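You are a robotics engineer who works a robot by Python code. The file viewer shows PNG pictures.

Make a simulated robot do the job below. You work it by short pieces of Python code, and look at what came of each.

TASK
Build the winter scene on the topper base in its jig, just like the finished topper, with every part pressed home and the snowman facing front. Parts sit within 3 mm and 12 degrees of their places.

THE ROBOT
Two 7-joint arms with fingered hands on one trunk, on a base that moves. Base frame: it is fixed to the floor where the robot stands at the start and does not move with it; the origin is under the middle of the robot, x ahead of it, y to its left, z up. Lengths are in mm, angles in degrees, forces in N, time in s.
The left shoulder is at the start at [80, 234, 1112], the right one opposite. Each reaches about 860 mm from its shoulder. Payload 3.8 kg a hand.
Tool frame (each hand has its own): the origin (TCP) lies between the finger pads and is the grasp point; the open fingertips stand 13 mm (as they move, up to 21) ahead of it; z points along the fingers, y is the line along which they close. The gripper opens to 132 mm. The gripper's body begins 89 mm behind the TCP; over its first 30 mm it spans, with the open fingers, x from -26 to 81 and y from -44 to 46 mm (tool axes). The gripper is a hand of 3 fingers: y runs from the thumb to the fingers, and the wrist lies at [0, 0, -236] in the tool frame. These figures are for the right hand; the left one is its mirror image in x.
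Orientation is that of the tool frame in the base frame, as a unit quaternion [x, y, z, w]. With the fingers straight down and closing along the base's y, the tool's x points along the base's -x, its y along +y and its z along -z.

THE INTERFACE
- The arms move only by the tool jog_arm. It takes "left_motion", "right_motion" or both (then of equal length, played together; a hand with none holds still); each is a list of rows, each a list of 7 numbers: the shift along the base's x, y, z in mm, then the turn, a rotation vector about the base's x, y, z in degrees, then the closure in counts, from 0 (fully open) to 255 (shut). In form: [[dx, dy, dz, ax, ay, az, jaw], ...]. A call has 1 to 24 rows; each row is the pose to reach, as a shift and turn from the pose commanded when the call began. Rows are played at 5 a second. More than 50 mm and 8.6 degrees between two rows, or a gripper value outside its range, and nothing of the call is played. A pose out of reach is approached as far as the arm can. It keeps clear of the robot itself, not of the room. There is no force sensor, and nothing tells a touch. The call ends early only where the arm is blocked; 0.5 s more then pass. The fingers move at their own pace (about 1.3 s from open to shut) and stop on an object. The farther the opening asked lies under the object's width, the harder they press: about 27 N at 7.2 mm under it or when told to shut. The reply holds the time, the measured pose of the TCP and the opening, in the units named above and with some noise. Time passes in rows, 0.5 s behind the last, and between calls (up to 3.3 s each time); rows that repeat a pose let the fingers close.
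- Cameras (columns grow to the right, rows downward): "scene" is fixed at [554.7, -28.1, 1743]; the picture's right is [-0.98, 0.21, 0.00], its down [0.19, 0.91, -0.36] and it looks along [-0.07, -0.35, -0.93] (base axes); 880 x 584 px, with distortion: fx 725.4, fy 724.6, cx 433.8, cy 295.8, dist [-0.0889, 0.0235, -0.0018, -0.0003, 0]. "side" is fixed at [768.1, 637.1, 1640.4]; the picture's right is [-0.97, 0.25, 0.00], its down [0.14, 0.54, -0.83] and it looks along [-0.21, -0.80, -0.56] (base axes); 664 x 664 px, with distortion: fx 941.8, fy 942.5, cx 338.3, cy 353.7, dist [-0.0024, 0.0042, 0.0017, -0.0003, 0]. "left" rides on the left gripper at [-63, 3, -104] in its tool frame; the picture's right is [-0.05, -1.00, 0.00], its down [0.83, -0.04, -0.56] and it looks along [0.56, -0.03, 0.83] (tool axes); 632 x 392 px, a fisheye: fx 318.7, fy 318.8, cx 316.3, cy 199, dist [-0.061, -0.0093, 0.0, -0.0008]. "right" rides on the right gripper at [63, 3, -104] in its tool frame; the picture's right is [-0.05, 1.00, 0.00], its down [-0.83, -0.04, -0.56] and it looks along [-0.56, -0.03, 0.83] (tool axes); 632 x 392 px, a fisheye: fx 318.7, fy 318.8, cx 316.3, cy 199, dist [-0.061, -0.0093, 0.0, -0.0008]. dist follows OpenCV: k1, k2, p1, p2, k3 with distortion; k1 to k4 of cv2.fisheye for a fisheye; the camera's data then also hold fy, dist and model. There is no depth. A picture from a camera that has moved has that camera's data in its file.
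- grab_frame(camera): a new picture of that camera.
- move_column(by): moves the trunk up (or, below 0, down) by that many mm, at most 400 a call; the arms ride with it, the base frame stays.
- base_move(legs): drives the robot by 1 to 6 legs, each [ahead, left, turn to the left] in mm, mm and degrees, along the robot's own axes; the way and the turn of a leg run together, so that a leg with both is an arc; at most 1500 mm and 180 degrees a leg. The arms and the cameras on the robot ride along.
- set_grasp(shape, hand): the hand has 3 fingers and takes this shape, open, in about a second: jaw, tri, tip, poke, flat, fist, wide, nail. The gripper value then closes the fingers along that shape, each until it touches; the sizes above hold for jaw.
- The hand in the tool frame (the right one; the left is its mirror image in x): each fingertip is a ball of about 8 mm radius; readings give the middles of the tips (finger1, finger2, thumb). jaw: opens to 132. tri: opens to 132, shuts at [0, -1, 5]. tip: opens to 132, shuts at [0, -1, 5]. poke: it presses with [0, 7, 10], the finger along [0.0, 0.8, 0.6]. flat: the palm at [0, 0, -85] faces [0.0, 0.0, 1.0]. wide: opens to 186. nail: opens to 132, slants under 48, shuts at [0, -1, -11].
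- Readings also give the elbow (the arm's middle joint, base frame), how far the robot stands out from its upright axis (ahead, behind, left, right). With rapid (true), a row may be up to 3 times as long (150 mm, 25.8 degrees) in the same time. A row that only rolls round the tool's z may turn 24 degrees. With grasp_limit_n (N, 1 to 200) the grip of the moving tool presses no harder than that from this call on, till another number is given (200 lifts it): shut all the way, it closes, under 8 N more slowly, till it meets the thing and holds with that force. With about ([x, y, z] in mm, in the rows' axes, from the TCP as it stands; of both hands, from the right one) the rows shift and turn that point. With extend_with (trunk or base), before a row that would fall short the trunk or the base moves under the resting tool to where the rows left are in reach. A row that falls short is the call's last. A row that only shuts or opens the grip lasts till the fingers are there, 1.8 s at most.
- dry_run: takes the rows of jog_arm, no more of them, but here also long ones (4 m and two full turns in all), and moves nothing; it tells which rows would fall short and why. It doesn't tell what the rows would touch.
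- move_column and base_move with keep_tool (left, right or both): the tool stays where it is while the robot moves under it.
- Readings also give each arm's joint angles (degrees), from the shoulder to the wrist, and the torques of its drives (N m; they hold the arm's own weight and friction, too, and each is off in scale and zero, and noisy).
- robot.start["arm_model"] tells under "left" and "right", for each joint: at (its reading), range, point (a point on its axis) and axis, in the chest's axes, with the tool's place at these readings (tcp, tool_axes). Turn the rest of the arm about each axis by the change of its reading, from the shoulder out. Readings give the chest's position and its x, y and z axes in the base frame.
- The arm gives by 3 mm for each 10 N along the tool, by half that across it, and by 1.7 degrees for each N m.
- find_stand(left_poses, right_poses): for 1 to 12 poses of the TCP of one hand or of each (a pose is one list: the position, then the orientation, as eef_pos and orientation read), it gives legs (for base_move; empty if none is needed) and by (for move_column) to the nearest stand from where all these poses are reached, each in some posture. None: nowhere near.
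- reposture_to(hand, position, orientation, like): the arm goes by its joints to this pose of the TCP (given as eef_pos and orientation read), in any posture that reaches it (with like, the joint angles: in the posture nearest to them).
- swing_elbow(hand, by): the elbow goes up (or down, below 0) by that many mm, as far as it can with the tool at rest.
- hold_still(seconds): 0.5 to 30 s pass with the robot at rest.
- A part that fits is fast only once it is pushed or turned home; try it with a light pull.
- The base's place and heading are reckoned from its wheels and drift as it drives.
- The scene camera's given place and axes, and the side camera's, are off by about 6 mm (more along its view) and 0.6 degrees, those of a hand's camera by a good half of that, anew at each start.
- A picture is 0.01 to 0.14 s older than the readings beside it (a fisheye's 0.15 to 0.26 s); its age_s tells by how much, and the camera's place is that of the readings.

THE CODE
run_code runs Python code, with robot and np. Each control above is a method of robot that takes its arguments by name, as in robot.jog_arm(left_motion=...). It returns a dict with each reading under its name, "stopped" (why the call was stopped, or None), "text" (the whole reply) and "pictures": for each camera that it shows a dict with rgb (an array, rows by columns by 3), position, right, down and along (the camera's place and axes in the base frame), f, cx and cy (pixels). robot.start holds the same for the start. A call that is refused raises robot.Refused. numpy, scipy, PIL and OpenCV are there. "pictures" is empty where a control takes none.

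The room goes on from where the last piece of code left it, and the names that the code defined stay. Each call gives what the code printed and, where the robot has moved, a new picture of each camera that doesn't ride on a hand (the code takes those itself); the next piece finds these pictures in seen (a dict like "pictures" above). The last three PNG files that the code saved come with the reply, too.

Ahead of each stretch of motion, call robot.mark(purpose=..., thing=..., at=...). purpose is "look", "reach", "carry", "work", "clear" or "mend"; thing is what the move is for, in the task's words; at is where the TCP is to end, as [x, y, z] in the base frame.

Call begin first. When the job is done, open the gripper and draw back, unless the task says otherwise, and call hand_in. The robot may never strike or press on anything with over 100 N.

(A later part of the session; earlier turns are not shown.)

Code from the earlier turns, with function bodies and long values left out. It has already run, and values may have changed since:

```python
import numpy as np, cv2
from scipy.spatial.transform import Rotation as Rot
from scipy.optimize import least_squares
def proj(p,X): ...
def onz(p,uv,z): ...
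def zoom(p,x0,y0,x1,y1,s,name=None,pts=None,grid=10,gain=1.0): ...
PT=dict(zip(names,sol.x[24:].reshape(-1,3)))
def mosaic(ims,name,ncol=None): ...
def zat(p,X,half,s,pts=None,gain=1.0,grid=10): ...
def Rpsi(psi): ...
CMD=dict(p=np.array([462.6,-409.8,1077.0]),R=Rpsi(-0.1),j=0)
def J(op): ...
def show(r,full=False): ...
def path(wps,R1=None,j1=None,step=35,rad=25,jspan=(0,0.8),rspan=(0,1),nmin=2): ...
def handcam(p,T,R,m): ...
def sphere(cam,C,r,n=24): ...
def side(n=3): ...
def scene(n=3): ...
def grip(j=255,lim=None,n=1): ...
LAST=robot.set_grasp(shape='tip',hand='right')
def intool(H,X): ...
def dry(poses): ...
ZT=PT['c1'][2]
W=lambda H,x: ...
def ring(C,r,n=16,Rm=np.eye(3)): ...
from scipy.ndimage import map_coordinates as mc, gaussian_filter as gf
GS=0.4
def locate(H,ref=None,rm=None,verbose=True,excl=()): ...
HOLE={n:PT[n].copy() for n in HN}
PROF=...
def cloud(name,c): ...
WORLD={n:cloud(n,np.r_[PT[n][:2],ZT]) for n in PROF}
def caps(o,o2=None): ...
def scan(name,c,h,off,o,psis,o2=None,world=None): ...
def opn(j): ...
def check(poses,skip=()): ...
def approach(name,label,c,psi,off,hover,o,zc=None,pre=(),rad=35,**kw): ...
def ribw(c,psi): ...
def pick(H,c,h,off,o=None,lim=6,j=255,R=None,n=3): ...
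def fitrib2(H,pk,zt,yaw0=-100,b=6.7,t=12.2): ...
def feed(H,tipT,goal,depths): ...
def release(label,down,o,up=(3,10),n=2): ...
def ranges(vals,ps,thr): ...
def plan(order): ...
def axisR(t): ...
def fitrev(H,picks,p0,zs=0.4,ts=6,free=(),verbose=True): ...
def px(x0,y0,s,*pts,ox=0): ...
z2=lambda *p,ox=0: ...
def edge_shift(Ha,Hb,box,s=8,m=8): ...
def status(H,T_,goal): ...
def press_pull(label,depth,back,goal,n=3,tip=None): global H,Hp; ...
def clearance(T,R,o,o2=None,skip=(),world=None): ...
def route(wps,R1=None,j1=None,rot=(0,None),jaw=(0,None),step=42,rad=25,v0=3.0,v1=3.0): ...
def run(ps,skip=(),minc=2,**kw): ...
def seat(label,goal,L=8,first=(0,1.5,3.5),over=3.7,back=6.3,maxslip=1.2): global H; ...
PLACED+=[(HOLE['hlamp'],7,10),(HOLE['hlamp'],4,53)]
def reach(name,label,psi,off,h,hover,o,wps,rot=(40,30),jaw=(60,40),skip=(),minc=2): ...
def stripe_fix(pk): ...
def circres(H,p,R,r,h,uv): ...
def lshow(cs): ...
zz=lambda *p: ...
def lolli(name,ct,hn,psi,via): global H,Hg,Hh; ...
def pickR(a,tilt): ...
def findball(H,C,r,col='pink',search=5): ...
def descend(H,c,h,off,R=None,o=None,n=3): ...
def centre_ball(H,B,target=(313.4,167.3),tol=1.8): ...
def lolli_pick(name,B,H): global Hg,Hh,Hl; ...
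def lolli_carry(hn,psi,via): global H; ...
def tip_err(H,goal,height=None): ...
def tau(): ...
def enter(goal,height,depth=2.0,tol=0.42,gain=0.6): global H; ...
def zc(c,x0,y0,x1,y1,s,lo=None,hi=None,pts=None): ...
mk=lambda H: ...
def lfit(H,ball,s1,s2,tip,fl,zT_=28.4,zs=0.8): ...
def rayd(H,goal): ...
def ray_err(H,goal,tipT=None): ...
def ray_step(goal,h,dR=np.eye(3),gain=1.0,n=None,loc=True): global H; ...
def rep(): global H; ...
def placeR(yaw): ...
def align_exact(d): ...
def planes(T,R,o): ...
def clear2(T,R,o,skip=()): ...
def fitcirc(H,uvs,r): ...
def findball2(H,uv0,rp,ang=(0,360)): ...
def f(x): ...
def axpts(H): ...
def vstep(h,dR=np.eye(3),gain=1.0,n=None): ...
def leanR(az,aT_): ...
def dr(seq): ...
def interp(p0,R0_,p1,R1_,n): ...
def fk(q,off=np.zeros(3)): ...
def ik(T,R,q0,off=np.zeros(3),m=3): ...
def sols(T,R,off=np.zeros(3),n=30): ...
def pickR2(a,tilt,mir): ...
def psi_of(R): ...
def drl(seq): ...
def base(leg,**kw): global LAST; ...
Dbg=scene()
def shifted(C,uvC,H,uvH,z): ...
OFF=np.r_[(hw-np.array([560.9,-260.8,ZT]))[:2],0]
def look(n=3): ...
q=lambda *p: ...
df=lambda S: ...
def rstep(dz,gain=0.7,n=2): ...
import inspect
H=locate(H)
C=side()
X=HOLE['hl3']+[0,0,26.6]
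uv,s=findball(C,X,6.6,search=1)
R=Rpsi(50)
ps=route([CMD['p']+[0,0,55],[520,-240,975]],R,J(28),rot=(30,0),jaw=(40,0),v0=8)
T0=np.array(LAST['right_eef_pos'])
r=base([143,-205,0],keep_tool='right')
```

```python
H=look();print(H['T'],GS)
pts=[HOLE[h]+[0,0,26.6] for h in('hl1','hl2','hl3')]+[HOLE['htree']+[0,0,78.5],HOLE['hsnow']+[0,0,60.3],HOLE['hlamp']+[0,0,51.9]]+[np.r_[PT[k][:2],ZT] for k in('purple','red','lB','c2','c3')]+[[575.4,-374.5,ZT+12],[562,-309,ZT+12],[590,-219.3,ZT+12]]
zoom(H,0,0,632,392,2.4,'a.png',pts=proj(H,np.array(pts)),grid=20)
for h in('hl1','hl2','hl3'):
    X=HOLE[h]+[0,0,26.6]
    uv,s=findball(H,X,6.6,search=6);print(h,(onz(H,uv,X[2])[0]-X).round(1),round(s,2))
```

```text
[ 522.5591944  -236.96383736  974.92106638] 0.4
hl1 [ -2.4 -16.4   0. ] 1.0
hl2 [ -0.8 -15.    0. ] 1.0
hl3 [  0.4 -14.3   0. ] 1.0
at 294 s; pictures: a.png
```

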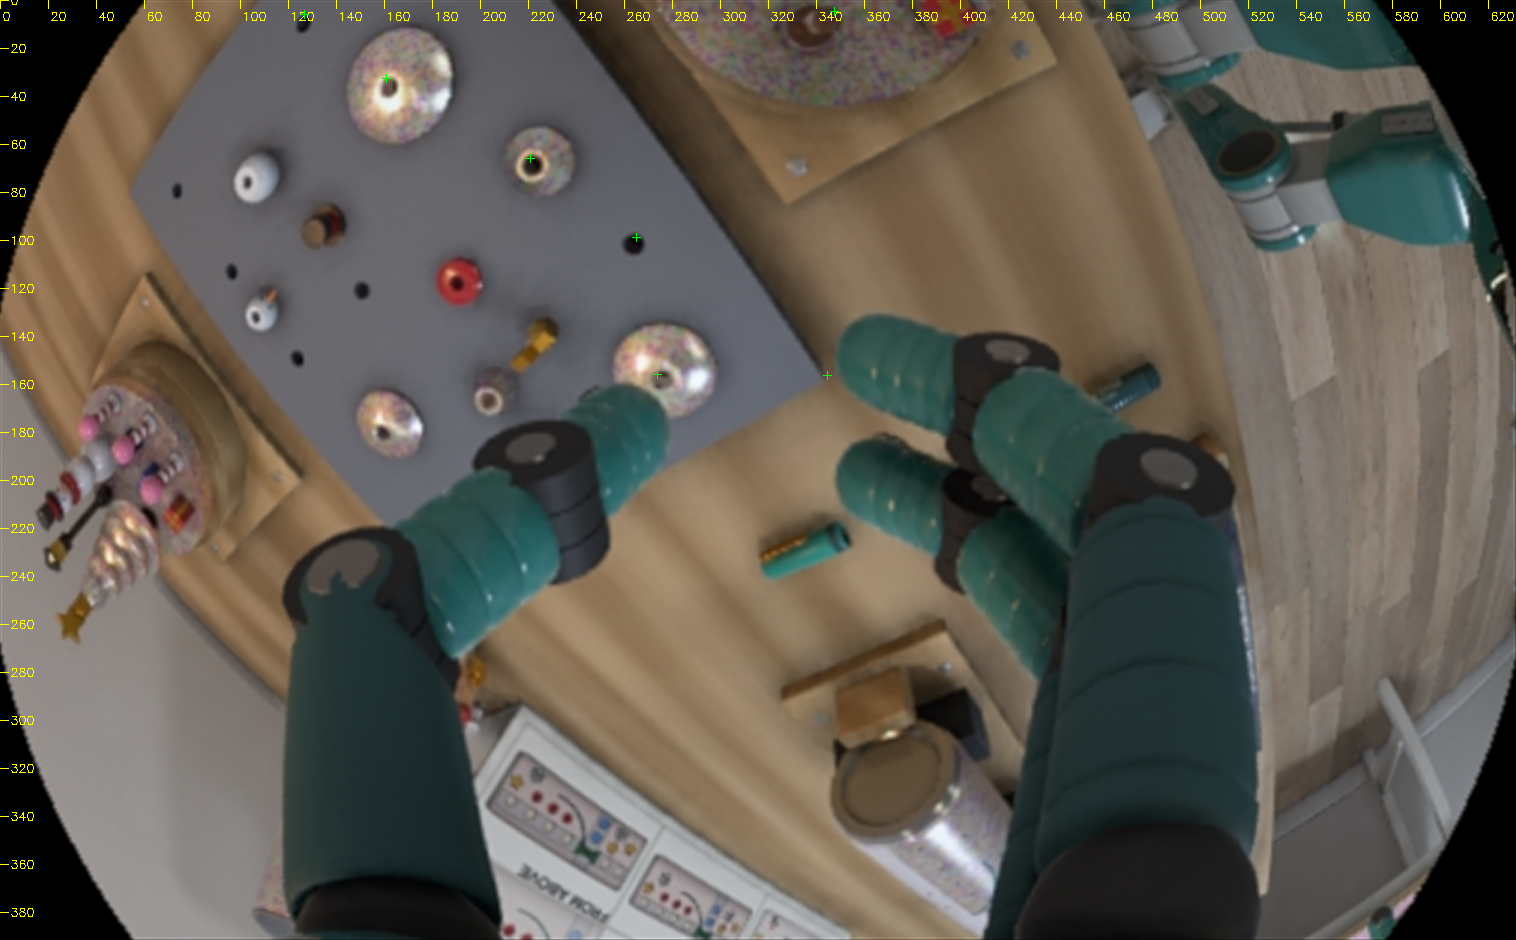

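```python
obs=[(388,87,[575.4,-374.5,ZT+12]),(533,166,[562,-309,ZT+12]),(661,380,[590,-219.3,ZT+12]),(457,283,[619.5,-302.6,ZT+5.5]),(489,400,[646.5,-262.7,ZT+12]),(383,432,[695.4,-289.5,ZT+12]),(247,182,[643.6,-406.6,ZT+17]),(255,316,[694,-370.5,ZT+13.5])]
D=np.array([onz(H,np.array([a/2.4,b/2.4]),X[2])[0]-X for a,b,X in obs]);print(D.round(1),D.mean(0))
OFF=OFF+np.r_[D.mean(0)[:2],0];print(OFF)
H=look();CMD['p'][:2]=H['T'][:2];print(CMD['p'],Rot.from_matrix(H['R']@CMD['R'].T).as_rotvec()*57.3)
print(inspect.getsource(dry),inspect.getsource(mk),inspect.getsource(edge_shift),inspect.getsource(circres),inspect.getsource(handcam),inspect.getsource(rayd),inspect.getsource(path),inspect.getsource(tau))
```

```text
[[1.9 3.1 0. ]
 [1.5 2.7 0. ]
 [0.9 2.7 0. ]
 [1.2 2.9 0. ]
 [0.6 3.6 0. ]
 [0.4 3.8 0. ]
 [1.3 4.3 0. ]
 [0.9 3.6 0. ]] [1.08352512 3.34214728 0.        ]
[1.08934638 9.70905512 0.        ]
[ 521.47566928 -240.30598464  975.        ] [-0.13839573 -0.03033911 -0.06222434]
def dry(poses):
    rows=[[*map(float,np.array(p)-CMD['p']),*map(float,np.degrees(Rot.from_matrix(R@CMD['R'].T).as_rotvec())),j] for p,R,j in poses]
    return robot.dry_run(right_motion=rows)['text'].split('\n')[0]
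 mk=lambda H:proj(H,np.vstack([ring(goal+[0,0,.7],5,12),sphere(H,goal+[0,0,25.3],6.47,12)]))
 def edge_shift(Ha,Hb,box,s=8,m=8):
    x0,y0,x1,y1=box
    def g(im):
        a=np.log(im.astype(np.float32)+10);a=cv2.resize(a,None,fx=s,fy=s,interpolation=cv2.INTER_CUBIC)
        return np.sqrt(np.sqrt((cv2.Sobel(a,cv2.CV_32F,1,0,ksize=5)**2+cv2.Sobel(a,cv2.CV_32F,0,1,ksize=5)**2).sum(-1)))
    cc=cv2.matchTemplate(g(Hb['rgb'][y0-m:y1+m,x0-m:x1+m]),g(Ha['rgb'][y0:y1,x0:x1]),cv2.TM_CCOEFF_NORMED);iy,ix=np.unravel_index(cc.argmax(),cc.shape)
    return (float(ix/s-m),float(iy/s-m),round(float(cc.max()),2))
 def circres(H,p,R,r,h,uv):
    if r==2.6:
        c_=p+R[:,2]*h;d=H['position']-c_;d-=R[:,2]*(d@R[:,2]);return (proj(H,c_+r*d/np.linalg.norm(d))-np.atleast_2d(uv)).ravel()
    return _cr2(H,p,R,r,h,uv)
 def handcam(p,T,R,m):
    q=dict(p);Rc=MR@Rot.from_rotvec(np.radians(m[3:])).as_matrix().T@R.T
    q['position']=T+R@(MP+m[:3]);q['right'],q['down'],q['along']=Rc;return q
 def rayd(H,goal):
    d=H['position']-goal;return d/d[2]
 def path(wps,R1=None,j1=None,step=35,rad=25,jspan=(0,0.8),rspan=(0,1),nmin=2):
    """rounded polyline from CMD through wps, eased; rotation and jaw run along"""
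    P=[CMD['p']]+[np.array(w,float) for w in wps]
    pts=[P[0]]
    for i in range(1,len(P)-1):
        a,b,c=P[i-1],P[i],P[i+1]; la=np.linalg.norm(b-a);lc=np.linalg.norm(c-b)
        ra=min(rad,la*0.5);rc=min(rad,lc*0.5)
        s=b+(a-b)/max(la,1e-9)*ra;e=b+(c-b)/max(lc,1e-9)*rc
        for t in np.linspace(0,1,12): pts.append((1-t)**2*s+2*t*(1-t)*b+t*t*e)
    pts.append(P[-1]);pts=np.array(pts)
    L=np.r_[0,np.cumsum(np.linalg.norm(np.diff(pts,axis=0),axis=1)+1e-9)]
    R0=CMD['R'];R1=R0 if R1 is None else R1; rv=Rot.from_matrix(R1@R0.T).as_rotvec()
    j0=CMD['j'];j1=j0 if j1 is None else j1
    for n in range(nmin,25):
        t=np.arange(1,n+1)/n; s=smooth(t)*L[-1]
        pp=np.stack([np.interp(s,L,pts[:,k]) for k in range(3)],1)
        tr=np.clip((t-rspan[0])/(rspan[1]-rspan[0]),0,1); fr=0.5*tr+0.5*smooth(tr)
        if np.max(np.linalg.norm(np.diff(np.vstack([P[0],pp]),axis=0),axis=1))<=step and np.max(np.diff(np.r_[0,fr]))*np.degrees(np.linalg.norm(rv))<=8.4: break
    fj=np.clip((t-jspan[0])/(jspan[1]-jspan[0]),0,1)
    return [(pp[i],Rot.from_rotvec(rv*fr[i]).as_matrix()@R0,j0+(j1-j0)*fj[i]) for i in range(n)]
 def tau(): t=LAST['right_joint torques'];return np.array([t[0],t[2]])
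at 294 s; pictures: none, as the robot has not moved
```

```python
C=side(6);S=scene(6)
X=np.array([644.5,-227,ZT])
pr=np.vstack([ring(X+[0,0,h],r,10) for r,h in[(5.6,0),(8.2,16)]])
mosaic([zat(C,X+[0,0,10],22,16,gain=1.5),zat(C,X+[0,0,10],22,16,pts=pr,gain=1.5),zoom(C,55,365,115,425,12,gain=1.3),zoom(H,5,195,65,270,10,gain=1.4)],'a.png',2)
```

```text
at 294 s; pictures: a.png
```

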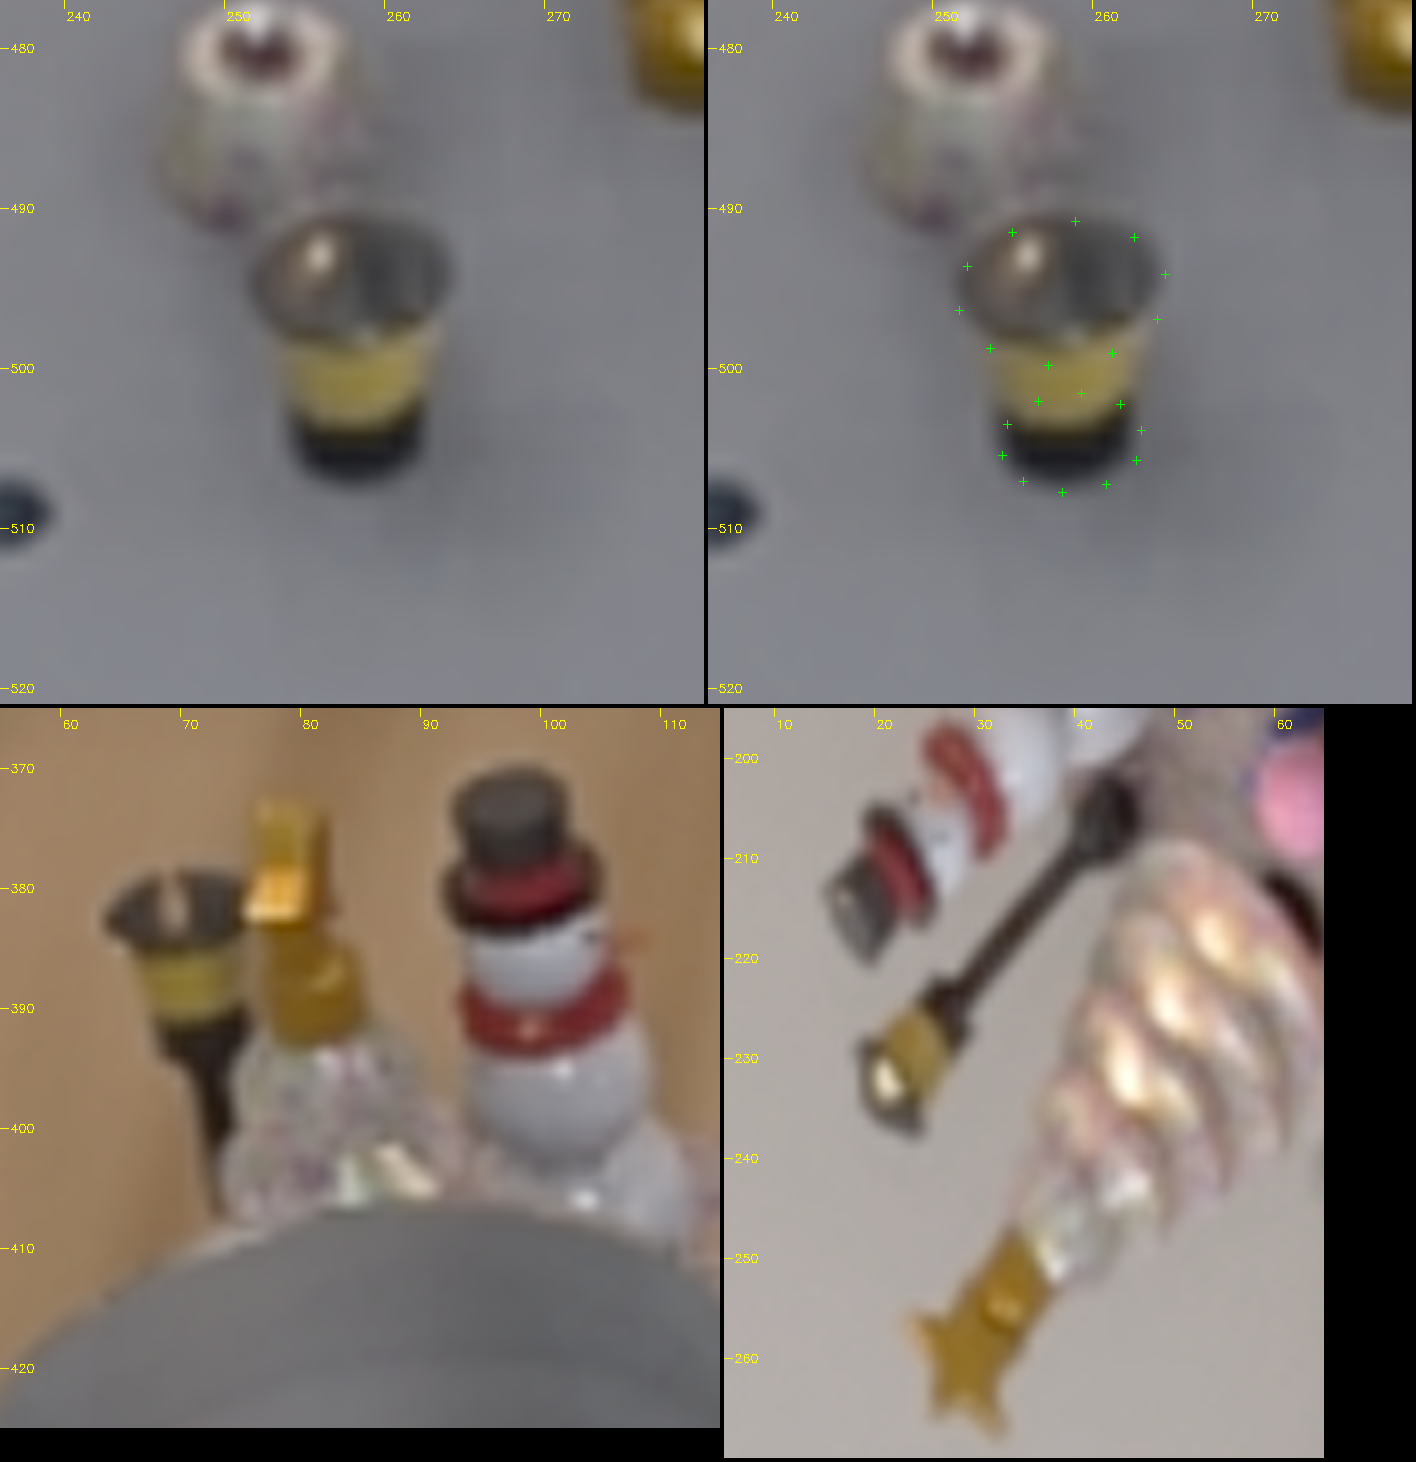

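```python
PROF['lhead']=[(5.4,0),(5.4,5),(6.8,15),(8.1,15),(8.1,16),(1,20)]
H=reach('lhead','lamp head',52,[0,2.8],15.5,24,22,[np.array([70,8,-15.])],rot=(0,30),jaw=(0,40))
X=np.r_[PT['lhead'][:2],ZT];C=side()
mkl=lambda X:np.vstack([ring(X+[0,0,h],r,12) for r,h in[(5.4,0),(8.1,15.5)]]+[X+[0,0,20]])
mosaic([zat(H,X+[0,0,10],45,9,gain=1.5),zat(H,X+[0,0,10],45,9,pts=mkl(X),gain=1.5)],'a.png');print(proj(H,X+[0,0,10]))
```

```text
clear (13.9, 'lhead') rows 10
t 296.3 stop None pos [648.2, -218.9, 853.9] err [ 1.5  9.8 -0.2] rot [-0.   -0.26 -0.3 ] open 22.5
   tips [[12.2, 20.0, 4.9], [-12.0, 20.0, 5.1], [-0.3, -21.4, 3.7]] elbow [422.1, -28.1, 1139.9] q [129.5, -10.7, 121.4, 85.6, 84.0, 79.6, -7.9] tau [17.44, 4.07, -6.53, 0.27, -0.01, -0.07, -0.01]
[[319.93759076 150.15393639]]
at 296 s; pictures: scene, side, a.png
```

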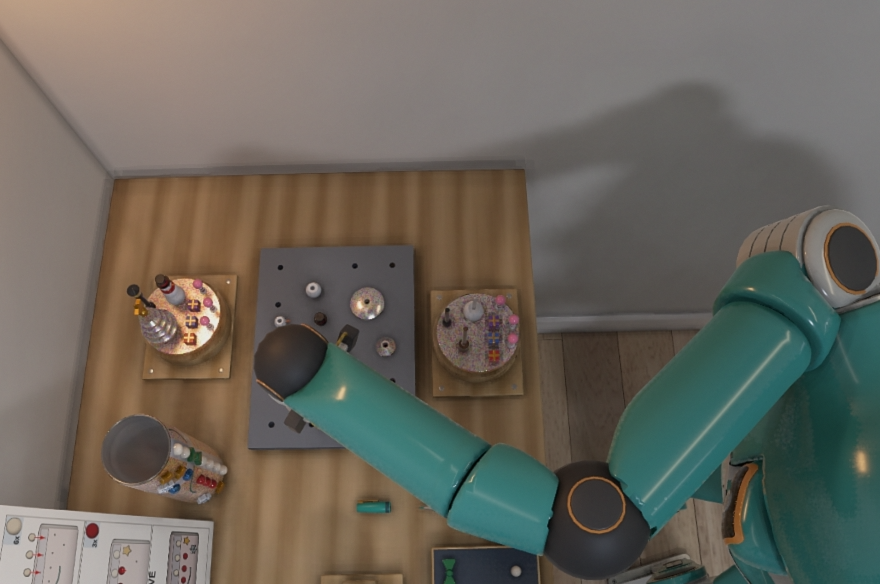

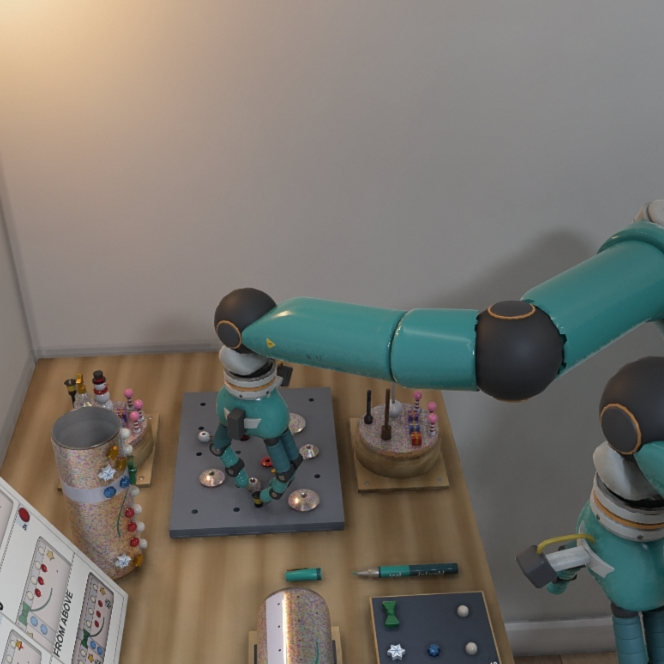

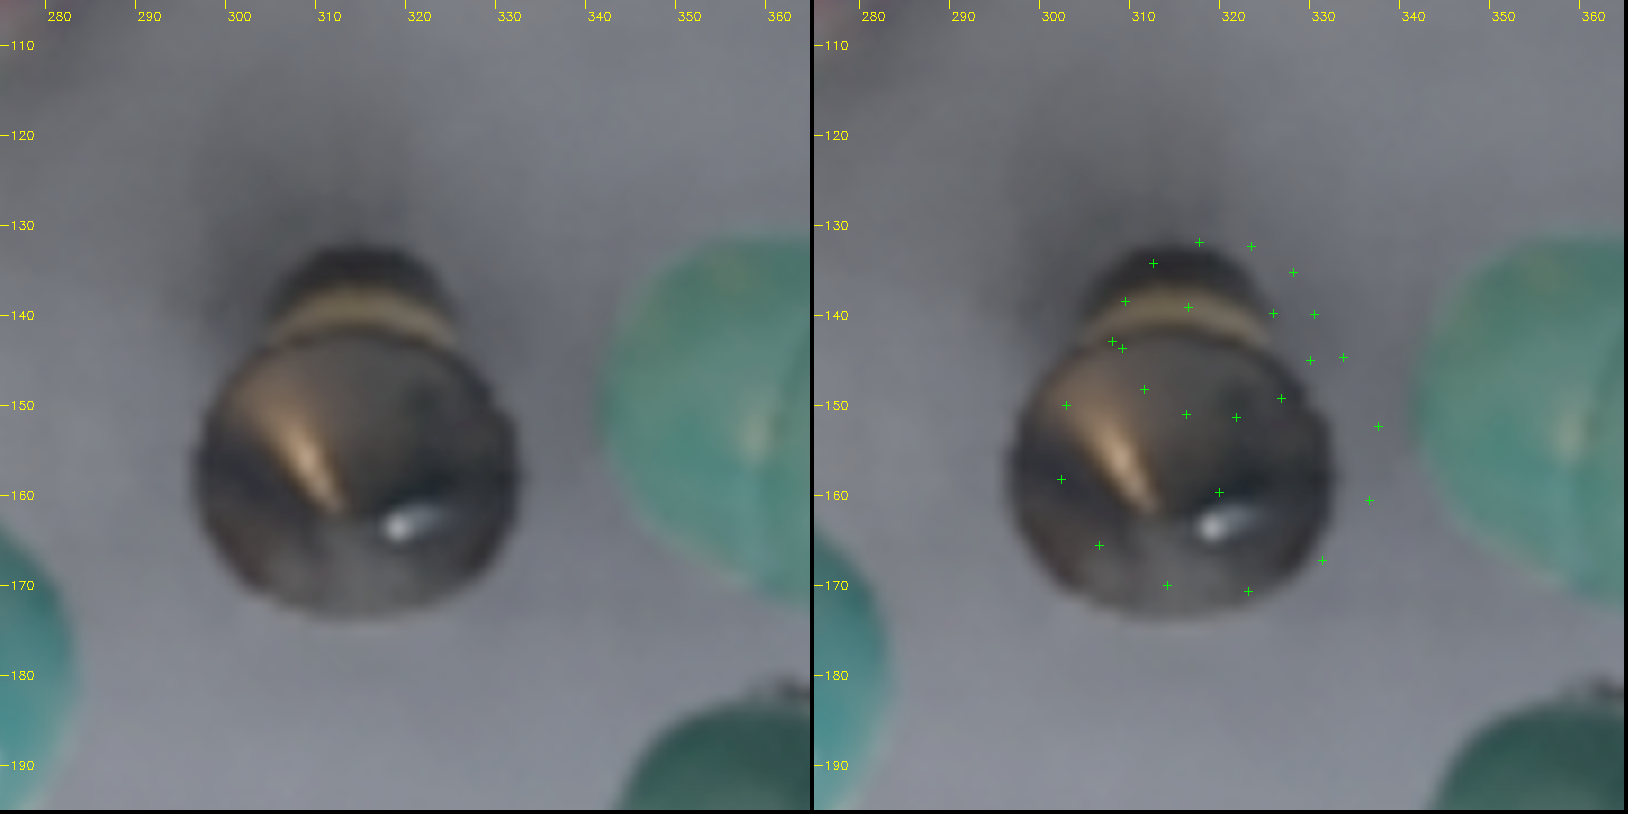

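```python
def arcpts(H,p,R,r,h,rng,n=None):
    """points of a circle; azimuth 0 = toward the camera, positive = picture right"""
    c=p+R[:,2]*h;d=H['position']-c;d-=R[:,2]*(d@R[:,2]);d/=np.linalg.norm(d);e=np.cross(R[:,2],d)
    if e@H['right']<0:e=-e
    a=np.radians(np.concatenate([np.linspace(a0,a1,max(3,int(abs(a1-a0)/57*r*1.5))) for a0,a1 in rng]))
    P=c+r*(np.cos(a)[:,None]*d+np.sin(a)[:,None]*e);Tn=-np.sin(a)[:,None]*d+np.cos(a)[:,None]*e
    return P,Tn,c
def sphpts(H,p,R,r,h,rng):
    """limb of a ball; angle 0 = picture up, positive = picture right"""
    c=p+R[:,2]*h;v=c-H['position'];L=np.linalg.norm(v);v/=L;e=H['right']-v*(v@H['right']);e/=np.linalg.norm(e);d=np.cross(e,v)
    if d@H['down']>0:d=-d
    a=np.radians(np.concatenate([np.linspace(a0,a1,max(3,int(abs(a1-a0)/57*r*1.5))) for a0,a1 in rng]))
    rr=r*np.sqrt(1-(r/L)**2);c2=c-v*r*r/L
    return c2+rr*(np.cos(a)[:,None]*d+np.sin(a)[:,None]*e),-np.sin(a)[:,None]*d+np.cos(a)[:,None]*e,c
def curve(H,p,R,k):
    P,Tn,c=(sphpts if k[0]=='s' else arcpts)(H,p,R,*k[1:4]);uv=proj(H,P);t=proj(H,P+0.05*Tn)-uv;t/=np.linalg.norm(t,axis=1)[:,None]
    n=np.c_[t[:,1],-t[:,0]];n*=np.sign(((uv-proj(H,c))*n).sum(1))[:,None];return uv,n
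def autofit(H,ks,p0,R0=np.eye(3),zs=0.3,ts=0.05,free=(),ws=(5,3,2,1.5),xs=5,verbose=True):
    """ks: list of [kind,r,h,ranges]; returns base point, axes, ks"""
    im=cv2.GaussianBlur(np.log(H['rgb'].astype(np.float32)+12),(0,0),0.5);p0=np.array(p0,float);x=np.zeros(5+len(free))
    def st(x):
        K=[list(k) for k in ks]
        for (i,w),v in zip(free,x[5:]):K[i][1 if w=='r' else 2]+=v
        return p0+x[:3],Rot.from_rotvec(np.radians([x[3],x[4],0])).as_matrix()@R0,K
    for w in ws:
        p,R,K=st(x);E=[]
        for k in K:
            uv,n=curve(H,p,R,k);s=np.arange(-w-1,w+1.01,.2);Q=uv[:,None]+s[None,:,None]*n[:,None]
            pr=np.stack([mc(im[...,c],[Q[...,1],Q[...,0]],order=3,prefilter=False) for c in range(3)],-1)
            g=np.gradient(pr,axis=1)
            if len(k)>4: g=np.maximum(g@np.array(k[4],float),0)
            else: g=np.sqrt((g.mean(-1))**2+2*((g-g.mean(-1,keepdims=True))**2).sum(-1))
            i=(g*np.exp(-0.5*(s/(w*1.3))**2)).argmax(1)
            i2=np.array([max(0,j-3)+g[a,max(0,j-3):j+4].argmax() for a,j in enumerate(i)]);E.append((uv+s[i2][:,None]*n,n))
        def f(x):
            p,R,K=st(x);o=[]
            for k,k0,(e,n) in zip(K,ks,E):
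                uv,nn=curve(H,p,R,k)
                d=np.linalg.norm(uv[None]-e[:,None],axis=2).argmin(1);r_=((uv[d]-e)*nn[d]).sum(1)/0.35
                o.append(np.sign(r_)*np.sqrt(2*np.log1p(r_**2/2))*0.6)
            return np.concatenate(o+[x[:2]/xs,[x[2]/zs],x[3:5]/ts,x[5:]/1.0])
        s_=least_squares(f,x+1e-3,diff_step=None,x_scale=1.0,max_nfev=30);x=s_.x
    p,R,K=st(x);H['_e']=np.vstack([e for e,n in E]);H['_m']=np.vstack([curve(H,p,R,k)[0] for k in K])
    if verbose: print('base',p.round(2),'axis',R[:,2].round(3),'rms',np.sqrt(np.mean(s_.fun**2)).round(2),[(round(k[1],2),round(k[2],2)) for k in K] if free else '','tool',intool(H,p)[0].round(2))
    return p,R,K
def fshow(H,half=34,s=11,gain=1.5):
    u,v=np.round((H['_m'].min(0)+H['_m'].max(0))/2).astype(int);a=zoom(H,u-half,v-half,u+half,v+half,s,gain=gain);b=a.copy()
    for P,col in((H['_m'],(0,255,0)),(H['_e'],(255,0,255))):
        for x,y in P: cv2.circle(b,(int(round((x-u+half)*s)),int(round((y-v+half)*s))),2,col,-1)
    return [a,b]
X0=onz(H,np.array([314.6,157.5]),ZT+15.5)[0]-[0,0,15.5]
ks=[['c',8.3,15.3,[(-180,180)]],['c',5.2,0,[(-70,70)]],['c',5.4,5,[(-50,50)]]]
p,R_,K=autofit(H,ks,X0,zs=0.05,free=[(0,'r'),(0,'h'),(1,'r'),(2,'h')],ws=(2.5,2,1.5))
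mosaic(fshow(H),'a.png')
```

```text
base [ 647.18 -227.63  814.6 ] axis [-0. -0.  1.] rms 0.49 [(np.float64(8.33), np.float64(15.58)), (np.float64(4.15), 0), (5.4, np.float64(3.58))] tool [-0.23  0.55 39.69]
at 296 s; pictures: a.png
```

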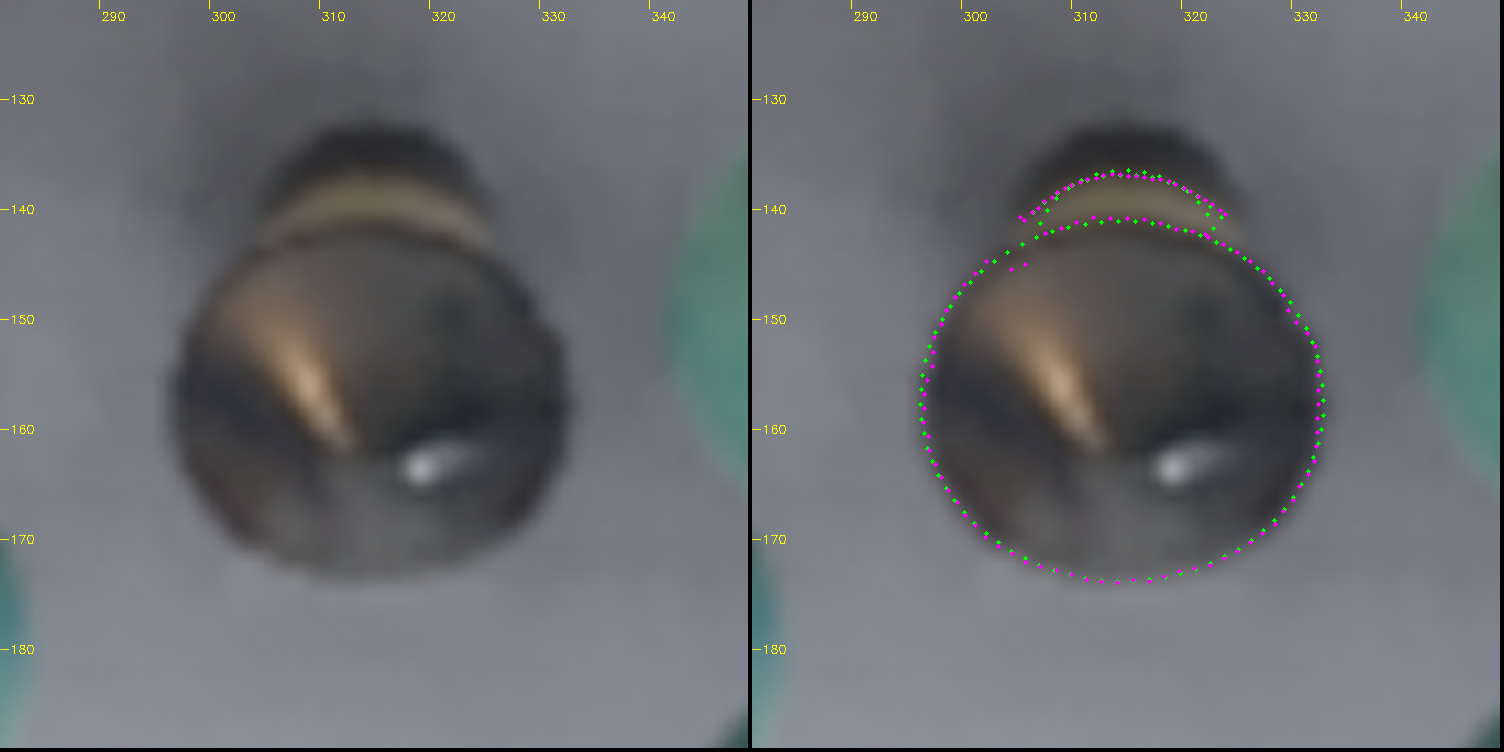

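```python
ks=[['c',8.3,16.5,[(-180,180)]],['c',5.4,0,[(-70,70)],(1,1,1)],['c',5.5,5,[(-50,50)],(-1,-1,0)]]
X0=onz(H,np.array([314.6,157.5]),ZT+16.5)[0]-[0,0,16.5]
p,R_,KL=autofit(H,ks,X0,zs=0.05,free=[(0,'r'),(0,'h'),(2,'h')],ws=(2.5,2,1.5))
mosaic(fshow(H),'a.png');Hl0=H
```

```text
base [ 646.54 -228.31  814.6 ] axis [ 0. -0.  1.] rms 0.39 [(np.float64(8.21), np.float64(17.47)), (5.4, 0), (5.5, np.float64(6.07))] tool [ 0.7   0.63 39.69]
at 296 s; pictures: a.png
```

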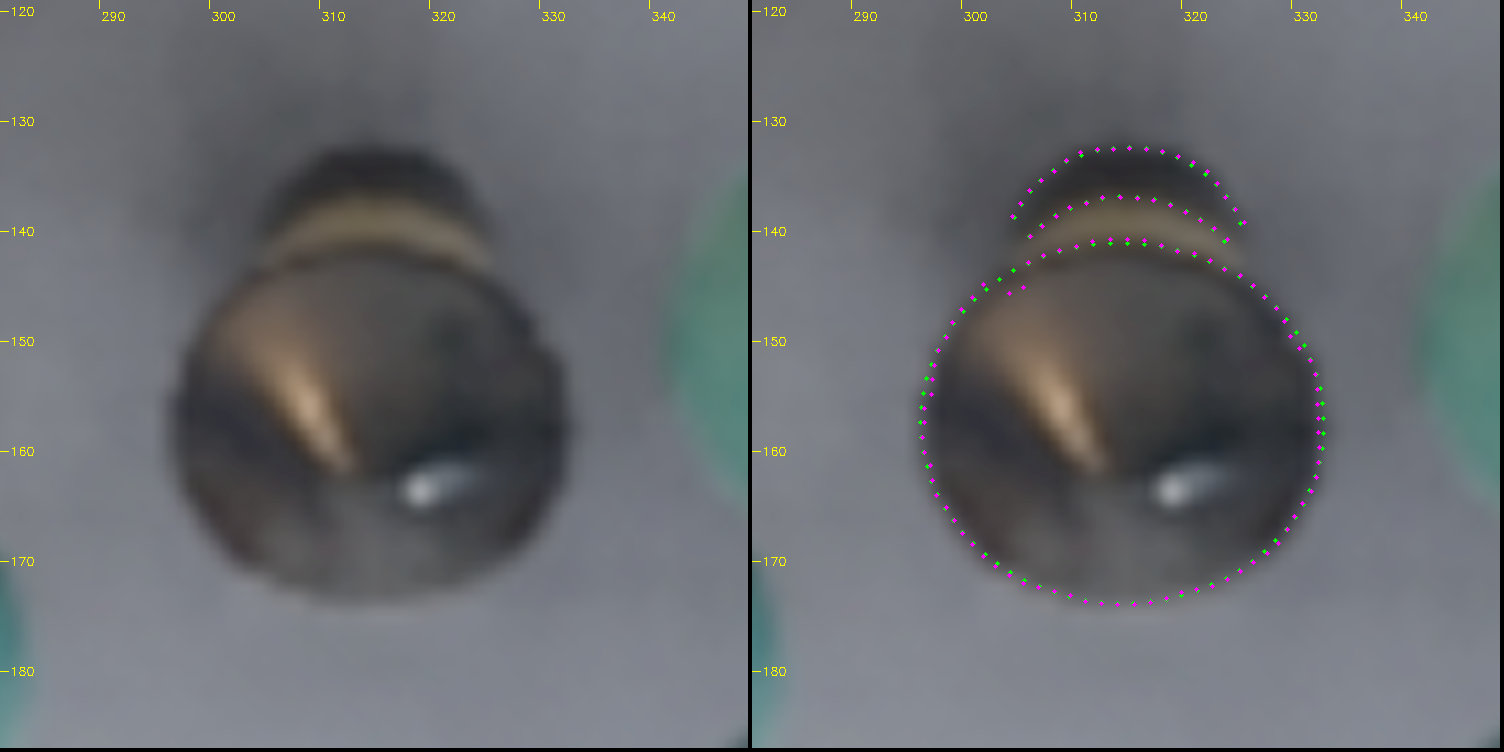

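```python
H=descend(H,p,15.8,[0,3.0],o=20)
show(LAST)
ks=[['c',8.21,17.47,[(-180,180)]],['c',5.4,0,[(-70,40)],(1,1,1)],['c',5.5,6.07,[(-50,40)],(-1,-1,0)]]
p1,R_,_=autofit(H,ks,p,zs=0.05,ws=(3,2,1.5));print(H['T'][2]-ZT)
mosaic(fshow(H,50,8),'a.png')
```

```text
t 297.7 stop None pos [650.2, -220.1, 830.1] err [ 2.  10.7 -0.3] rot [-0.05 -0.15 -0.2 ] open 19.9
   tips [[11.8, 17.5, 5.1], [-12.1, 18.7, 4.4], [0.6, -19.2, 4.2]] elbow [425.2, -30.2, 1125.3] q [127.1, -10.6, 122.1, 84.7, 85.6, 77.7, -8.0] tau [18.01, 4.39, -5.81, 1.23, 0.06, -0.04, -0.05]
base [ 645.76 -228.96  814.6 ] axis [-0.  0.  1.] rms 0.57  tool [ 0.69  3.39 15.89]
15.891345870491818
at 298 s; pictures: scene, side, a.png
```

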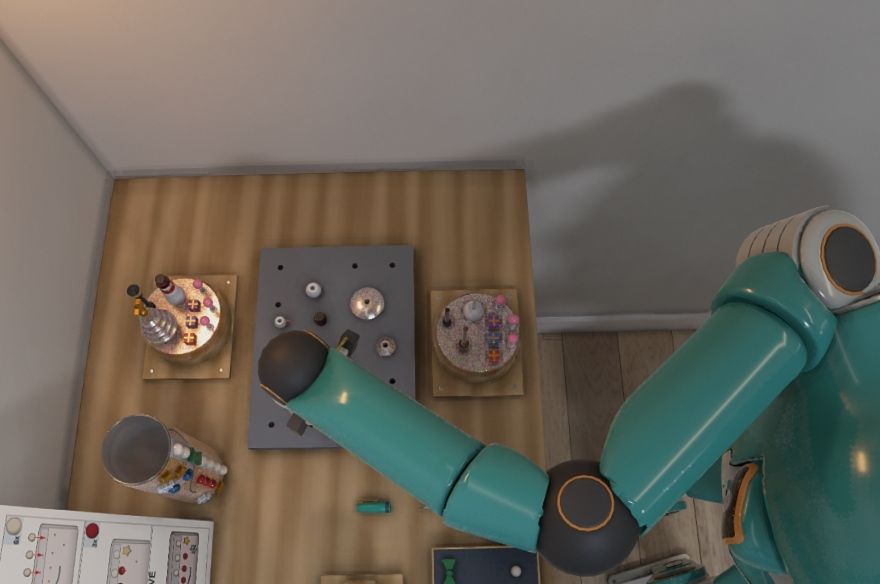

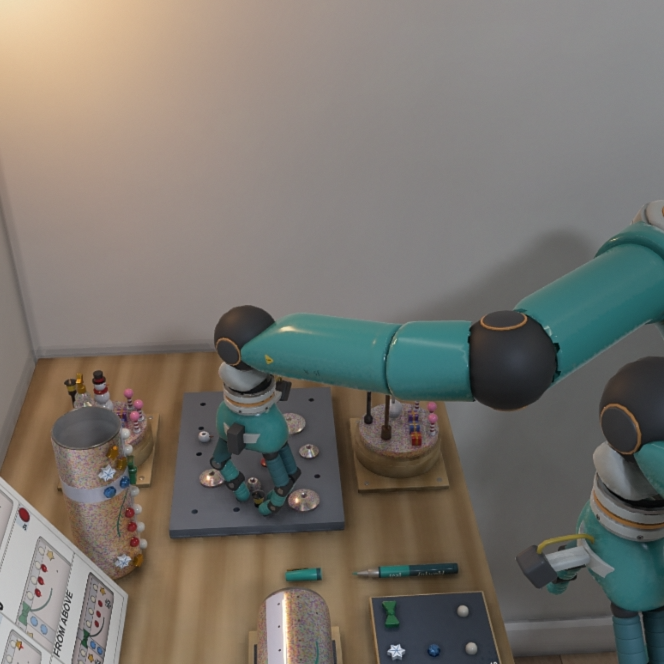

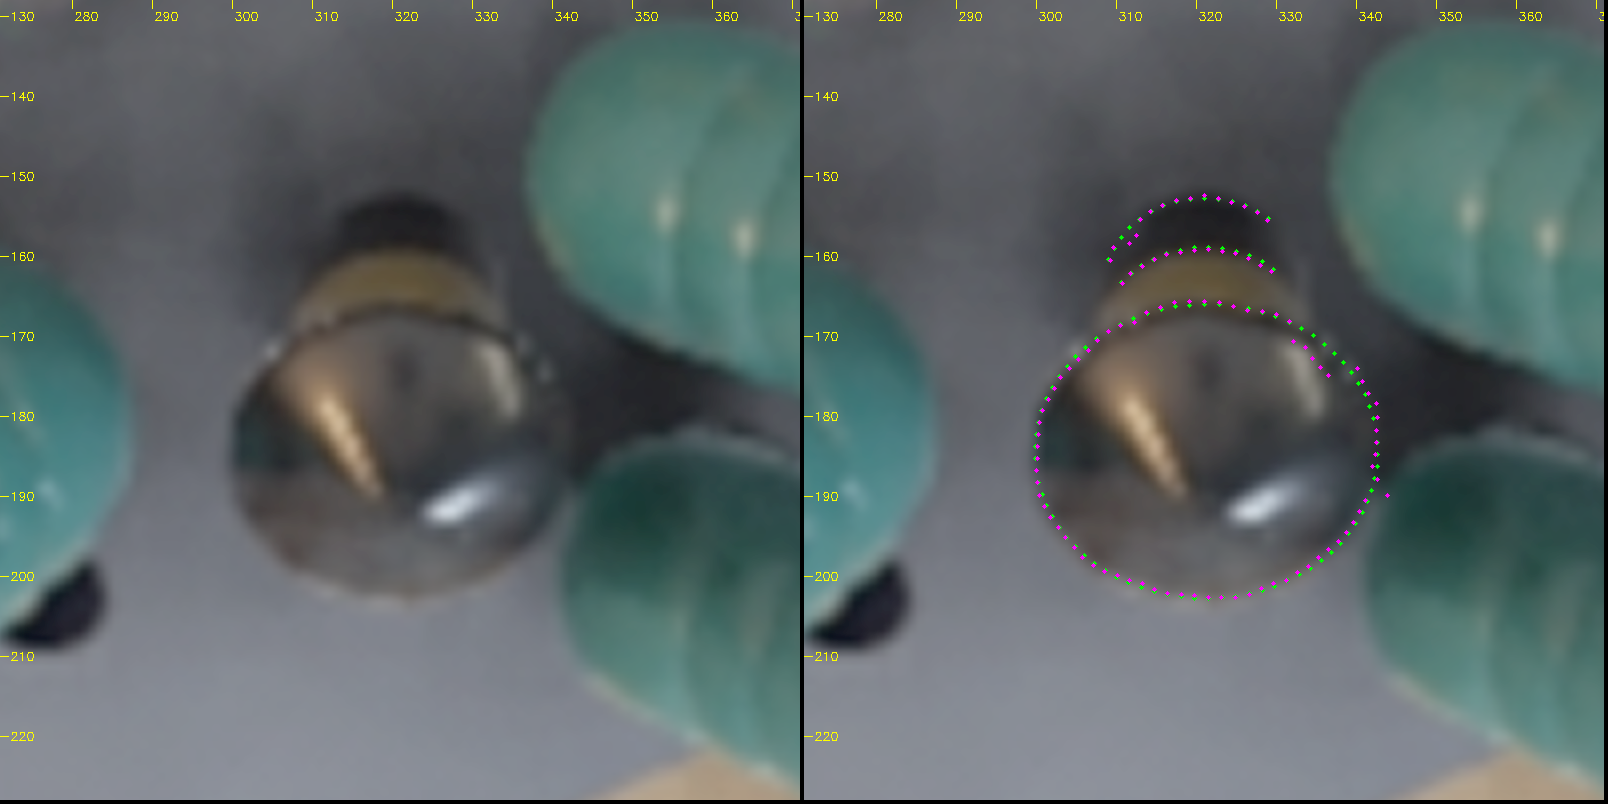

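```python
grip(255,5)
Hg=look();WORLD.pop('lhead')
ks=[['c',8.21,17.47,[(-180,180)]],['c',5.4,0,[(-70,0)],(1,1,1)],['c',5.5,6.07,[(-50,0)],(-1,-1,0)]]
p2,R2,_=autofit(Hg,ks,W(Hg,np.array([0,3.4,15.8])),zs=0.3,ts=5,ws=(3,2,1.5))
mosaic(fshow(Hg,50,8),'a.png')
```

```text
t 299.0 stop None pos [650.2, -220.1, 830.4] err [ 2.  10.7 -0. ] rot [-0.11 -0.31 -0.3 ] open 1.9
   tips [[12.4, 11.4, 4.3], [-11.7, 9.8, 6.0], [0.0, -8.9, 3.4]] elbow [425.2, -30.2, 1125.3] q [127.2, -10.6, 122.1, 84.7, 85.6, 77.7, -8.0] tau [17.34, 4.03, -6.2, 0.68, 0.02, 0.03, -0.05]
base [ 645.43 -228.45  815.19] axis [0.018 0.028 0.999] rms 0.74  tool [ 0.51  3.98 15.6 ]
at 299 s; pictures: scene, side, a.png
```

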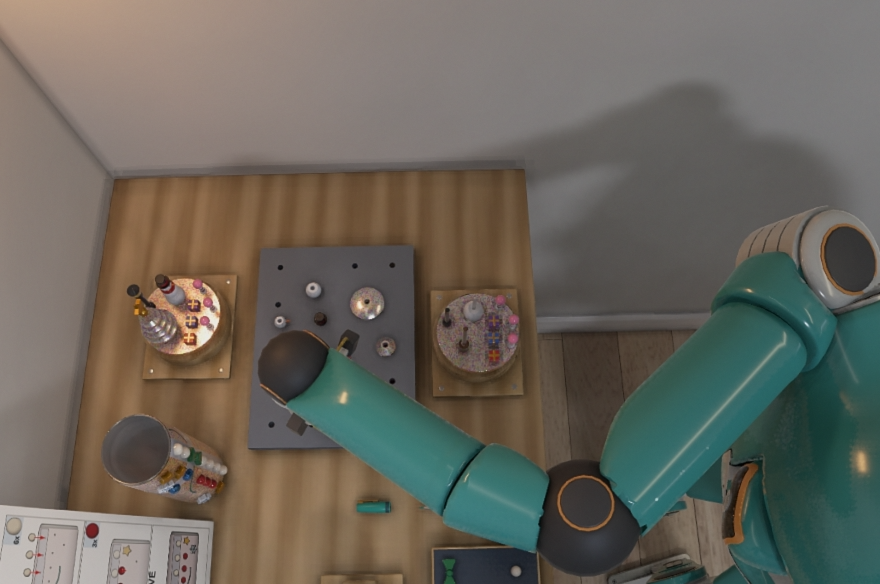

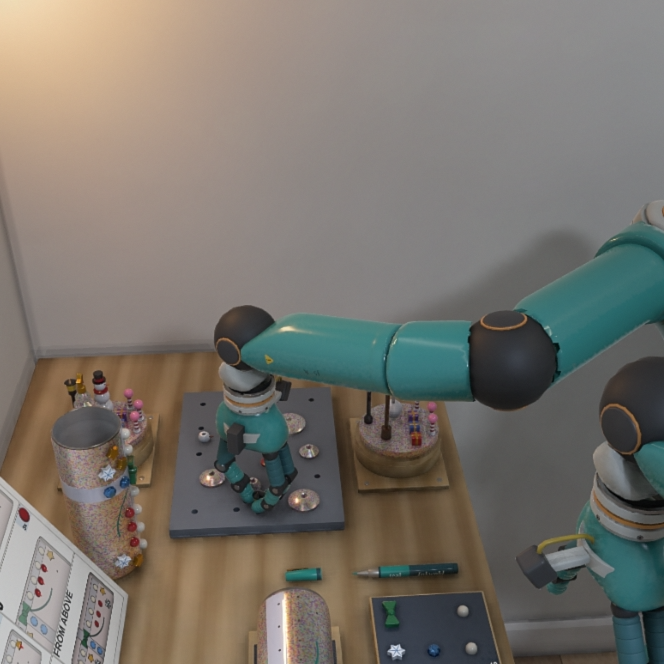

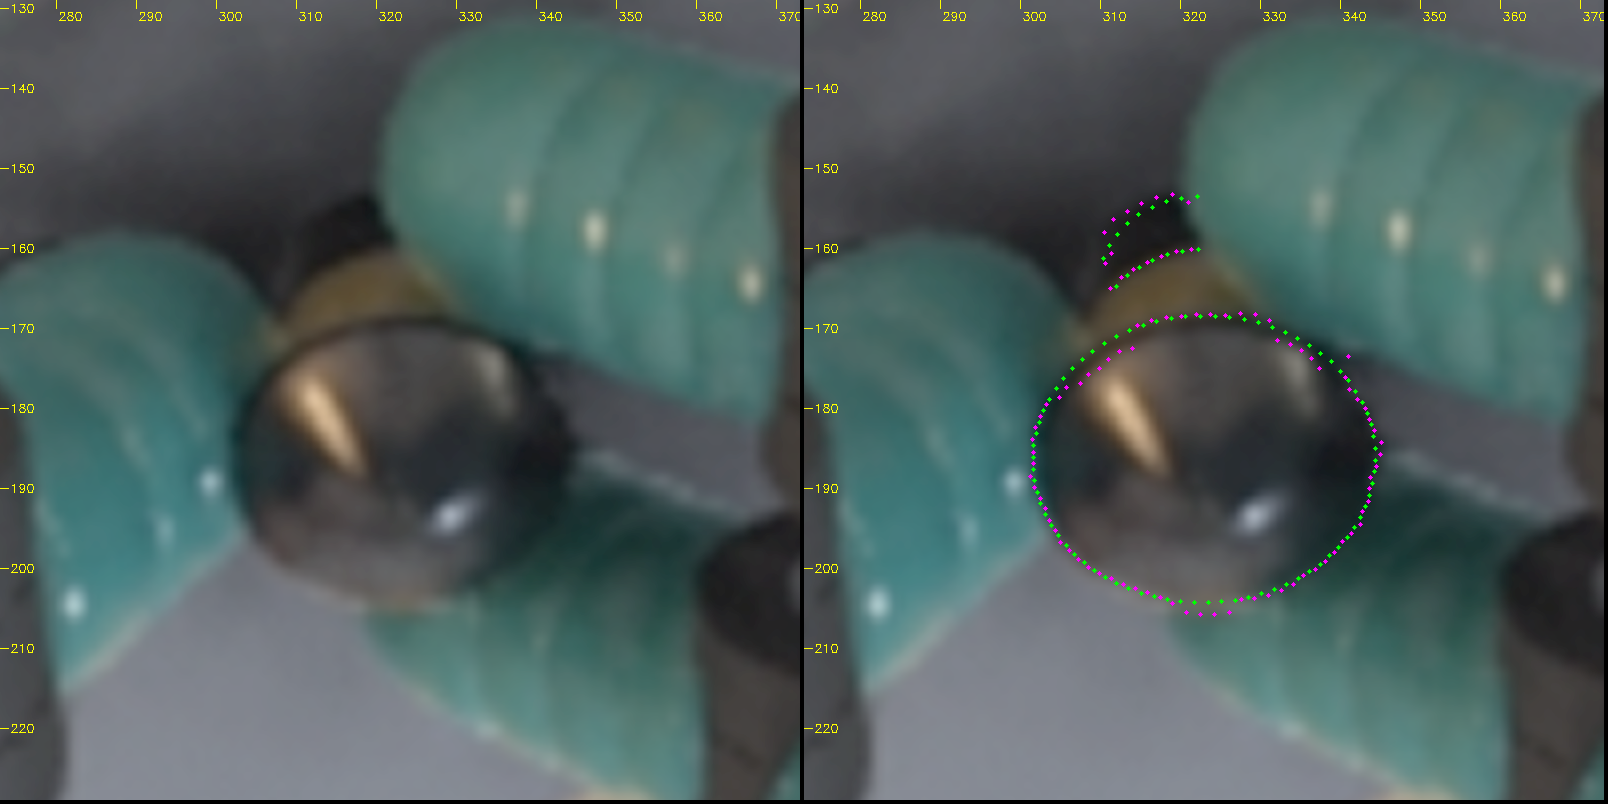

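```python
botT=intool(Hg,p2)[0]
goal=HOLE['hlamp']+[0,0,51.9];R=Rpsi(-45)
T=goal+[0,0,9]-R@botT
robot.mark(purpose="carry",thing="lamp head",at=(T-[0,0,14]).round(1).tolist())
ps=route([CMD['p']+[0,0,70],[560,-285,945],T+[8,0,20],T],R,rot=(35,25),step=36,v0=3,v1=4)
run(ps)
H=locate(look());C=side()
p3,R3,_=autofit(H,ks,W(H,botT),zs=0.3,ts=5,ws=(3,2,1.5))
mosaic(fshow(H,50,8)+[zoom(H,150,20,480,300,2.5,pts=proj(H,np.vstack([ring(goal,2.75,8),ring(HOLE['hlamp'],5.8,10)]))),zat(C,goal,40,9)],'a.png',2)
```

```text
clear (10.1, 'T5') rows 17
t 302.8 stop None pos [476.4, -308.8, 923.4] err [ 1.4  8.7 -1.2] rot [-0.04  0.51 -0.03] open 1.6
   tips [[12.4, 11.4, 4.3], [-12.6, 8.5, 4.6], [0.4, -7.6, 3.9]] elbow [411.9, -16.6, 1174.6] q [136.7, -11.0, 111.9, 124.0, 79.4, 86.1, 52.4] tau [13.93, 2.68, -5.92, 0.26, 0.07, 0.0, -0.14]
locate [0.08 2.6  2.11 0.09 0.09 0.36] px 20185 ncc 0.88
base [ 478.53 -312.06  910.11] axis [0.008 0.041 0.999] rms 0.62  tool [-0.56  4.68 15.54]
at 303 s; pictures: scene, side, a.png
```

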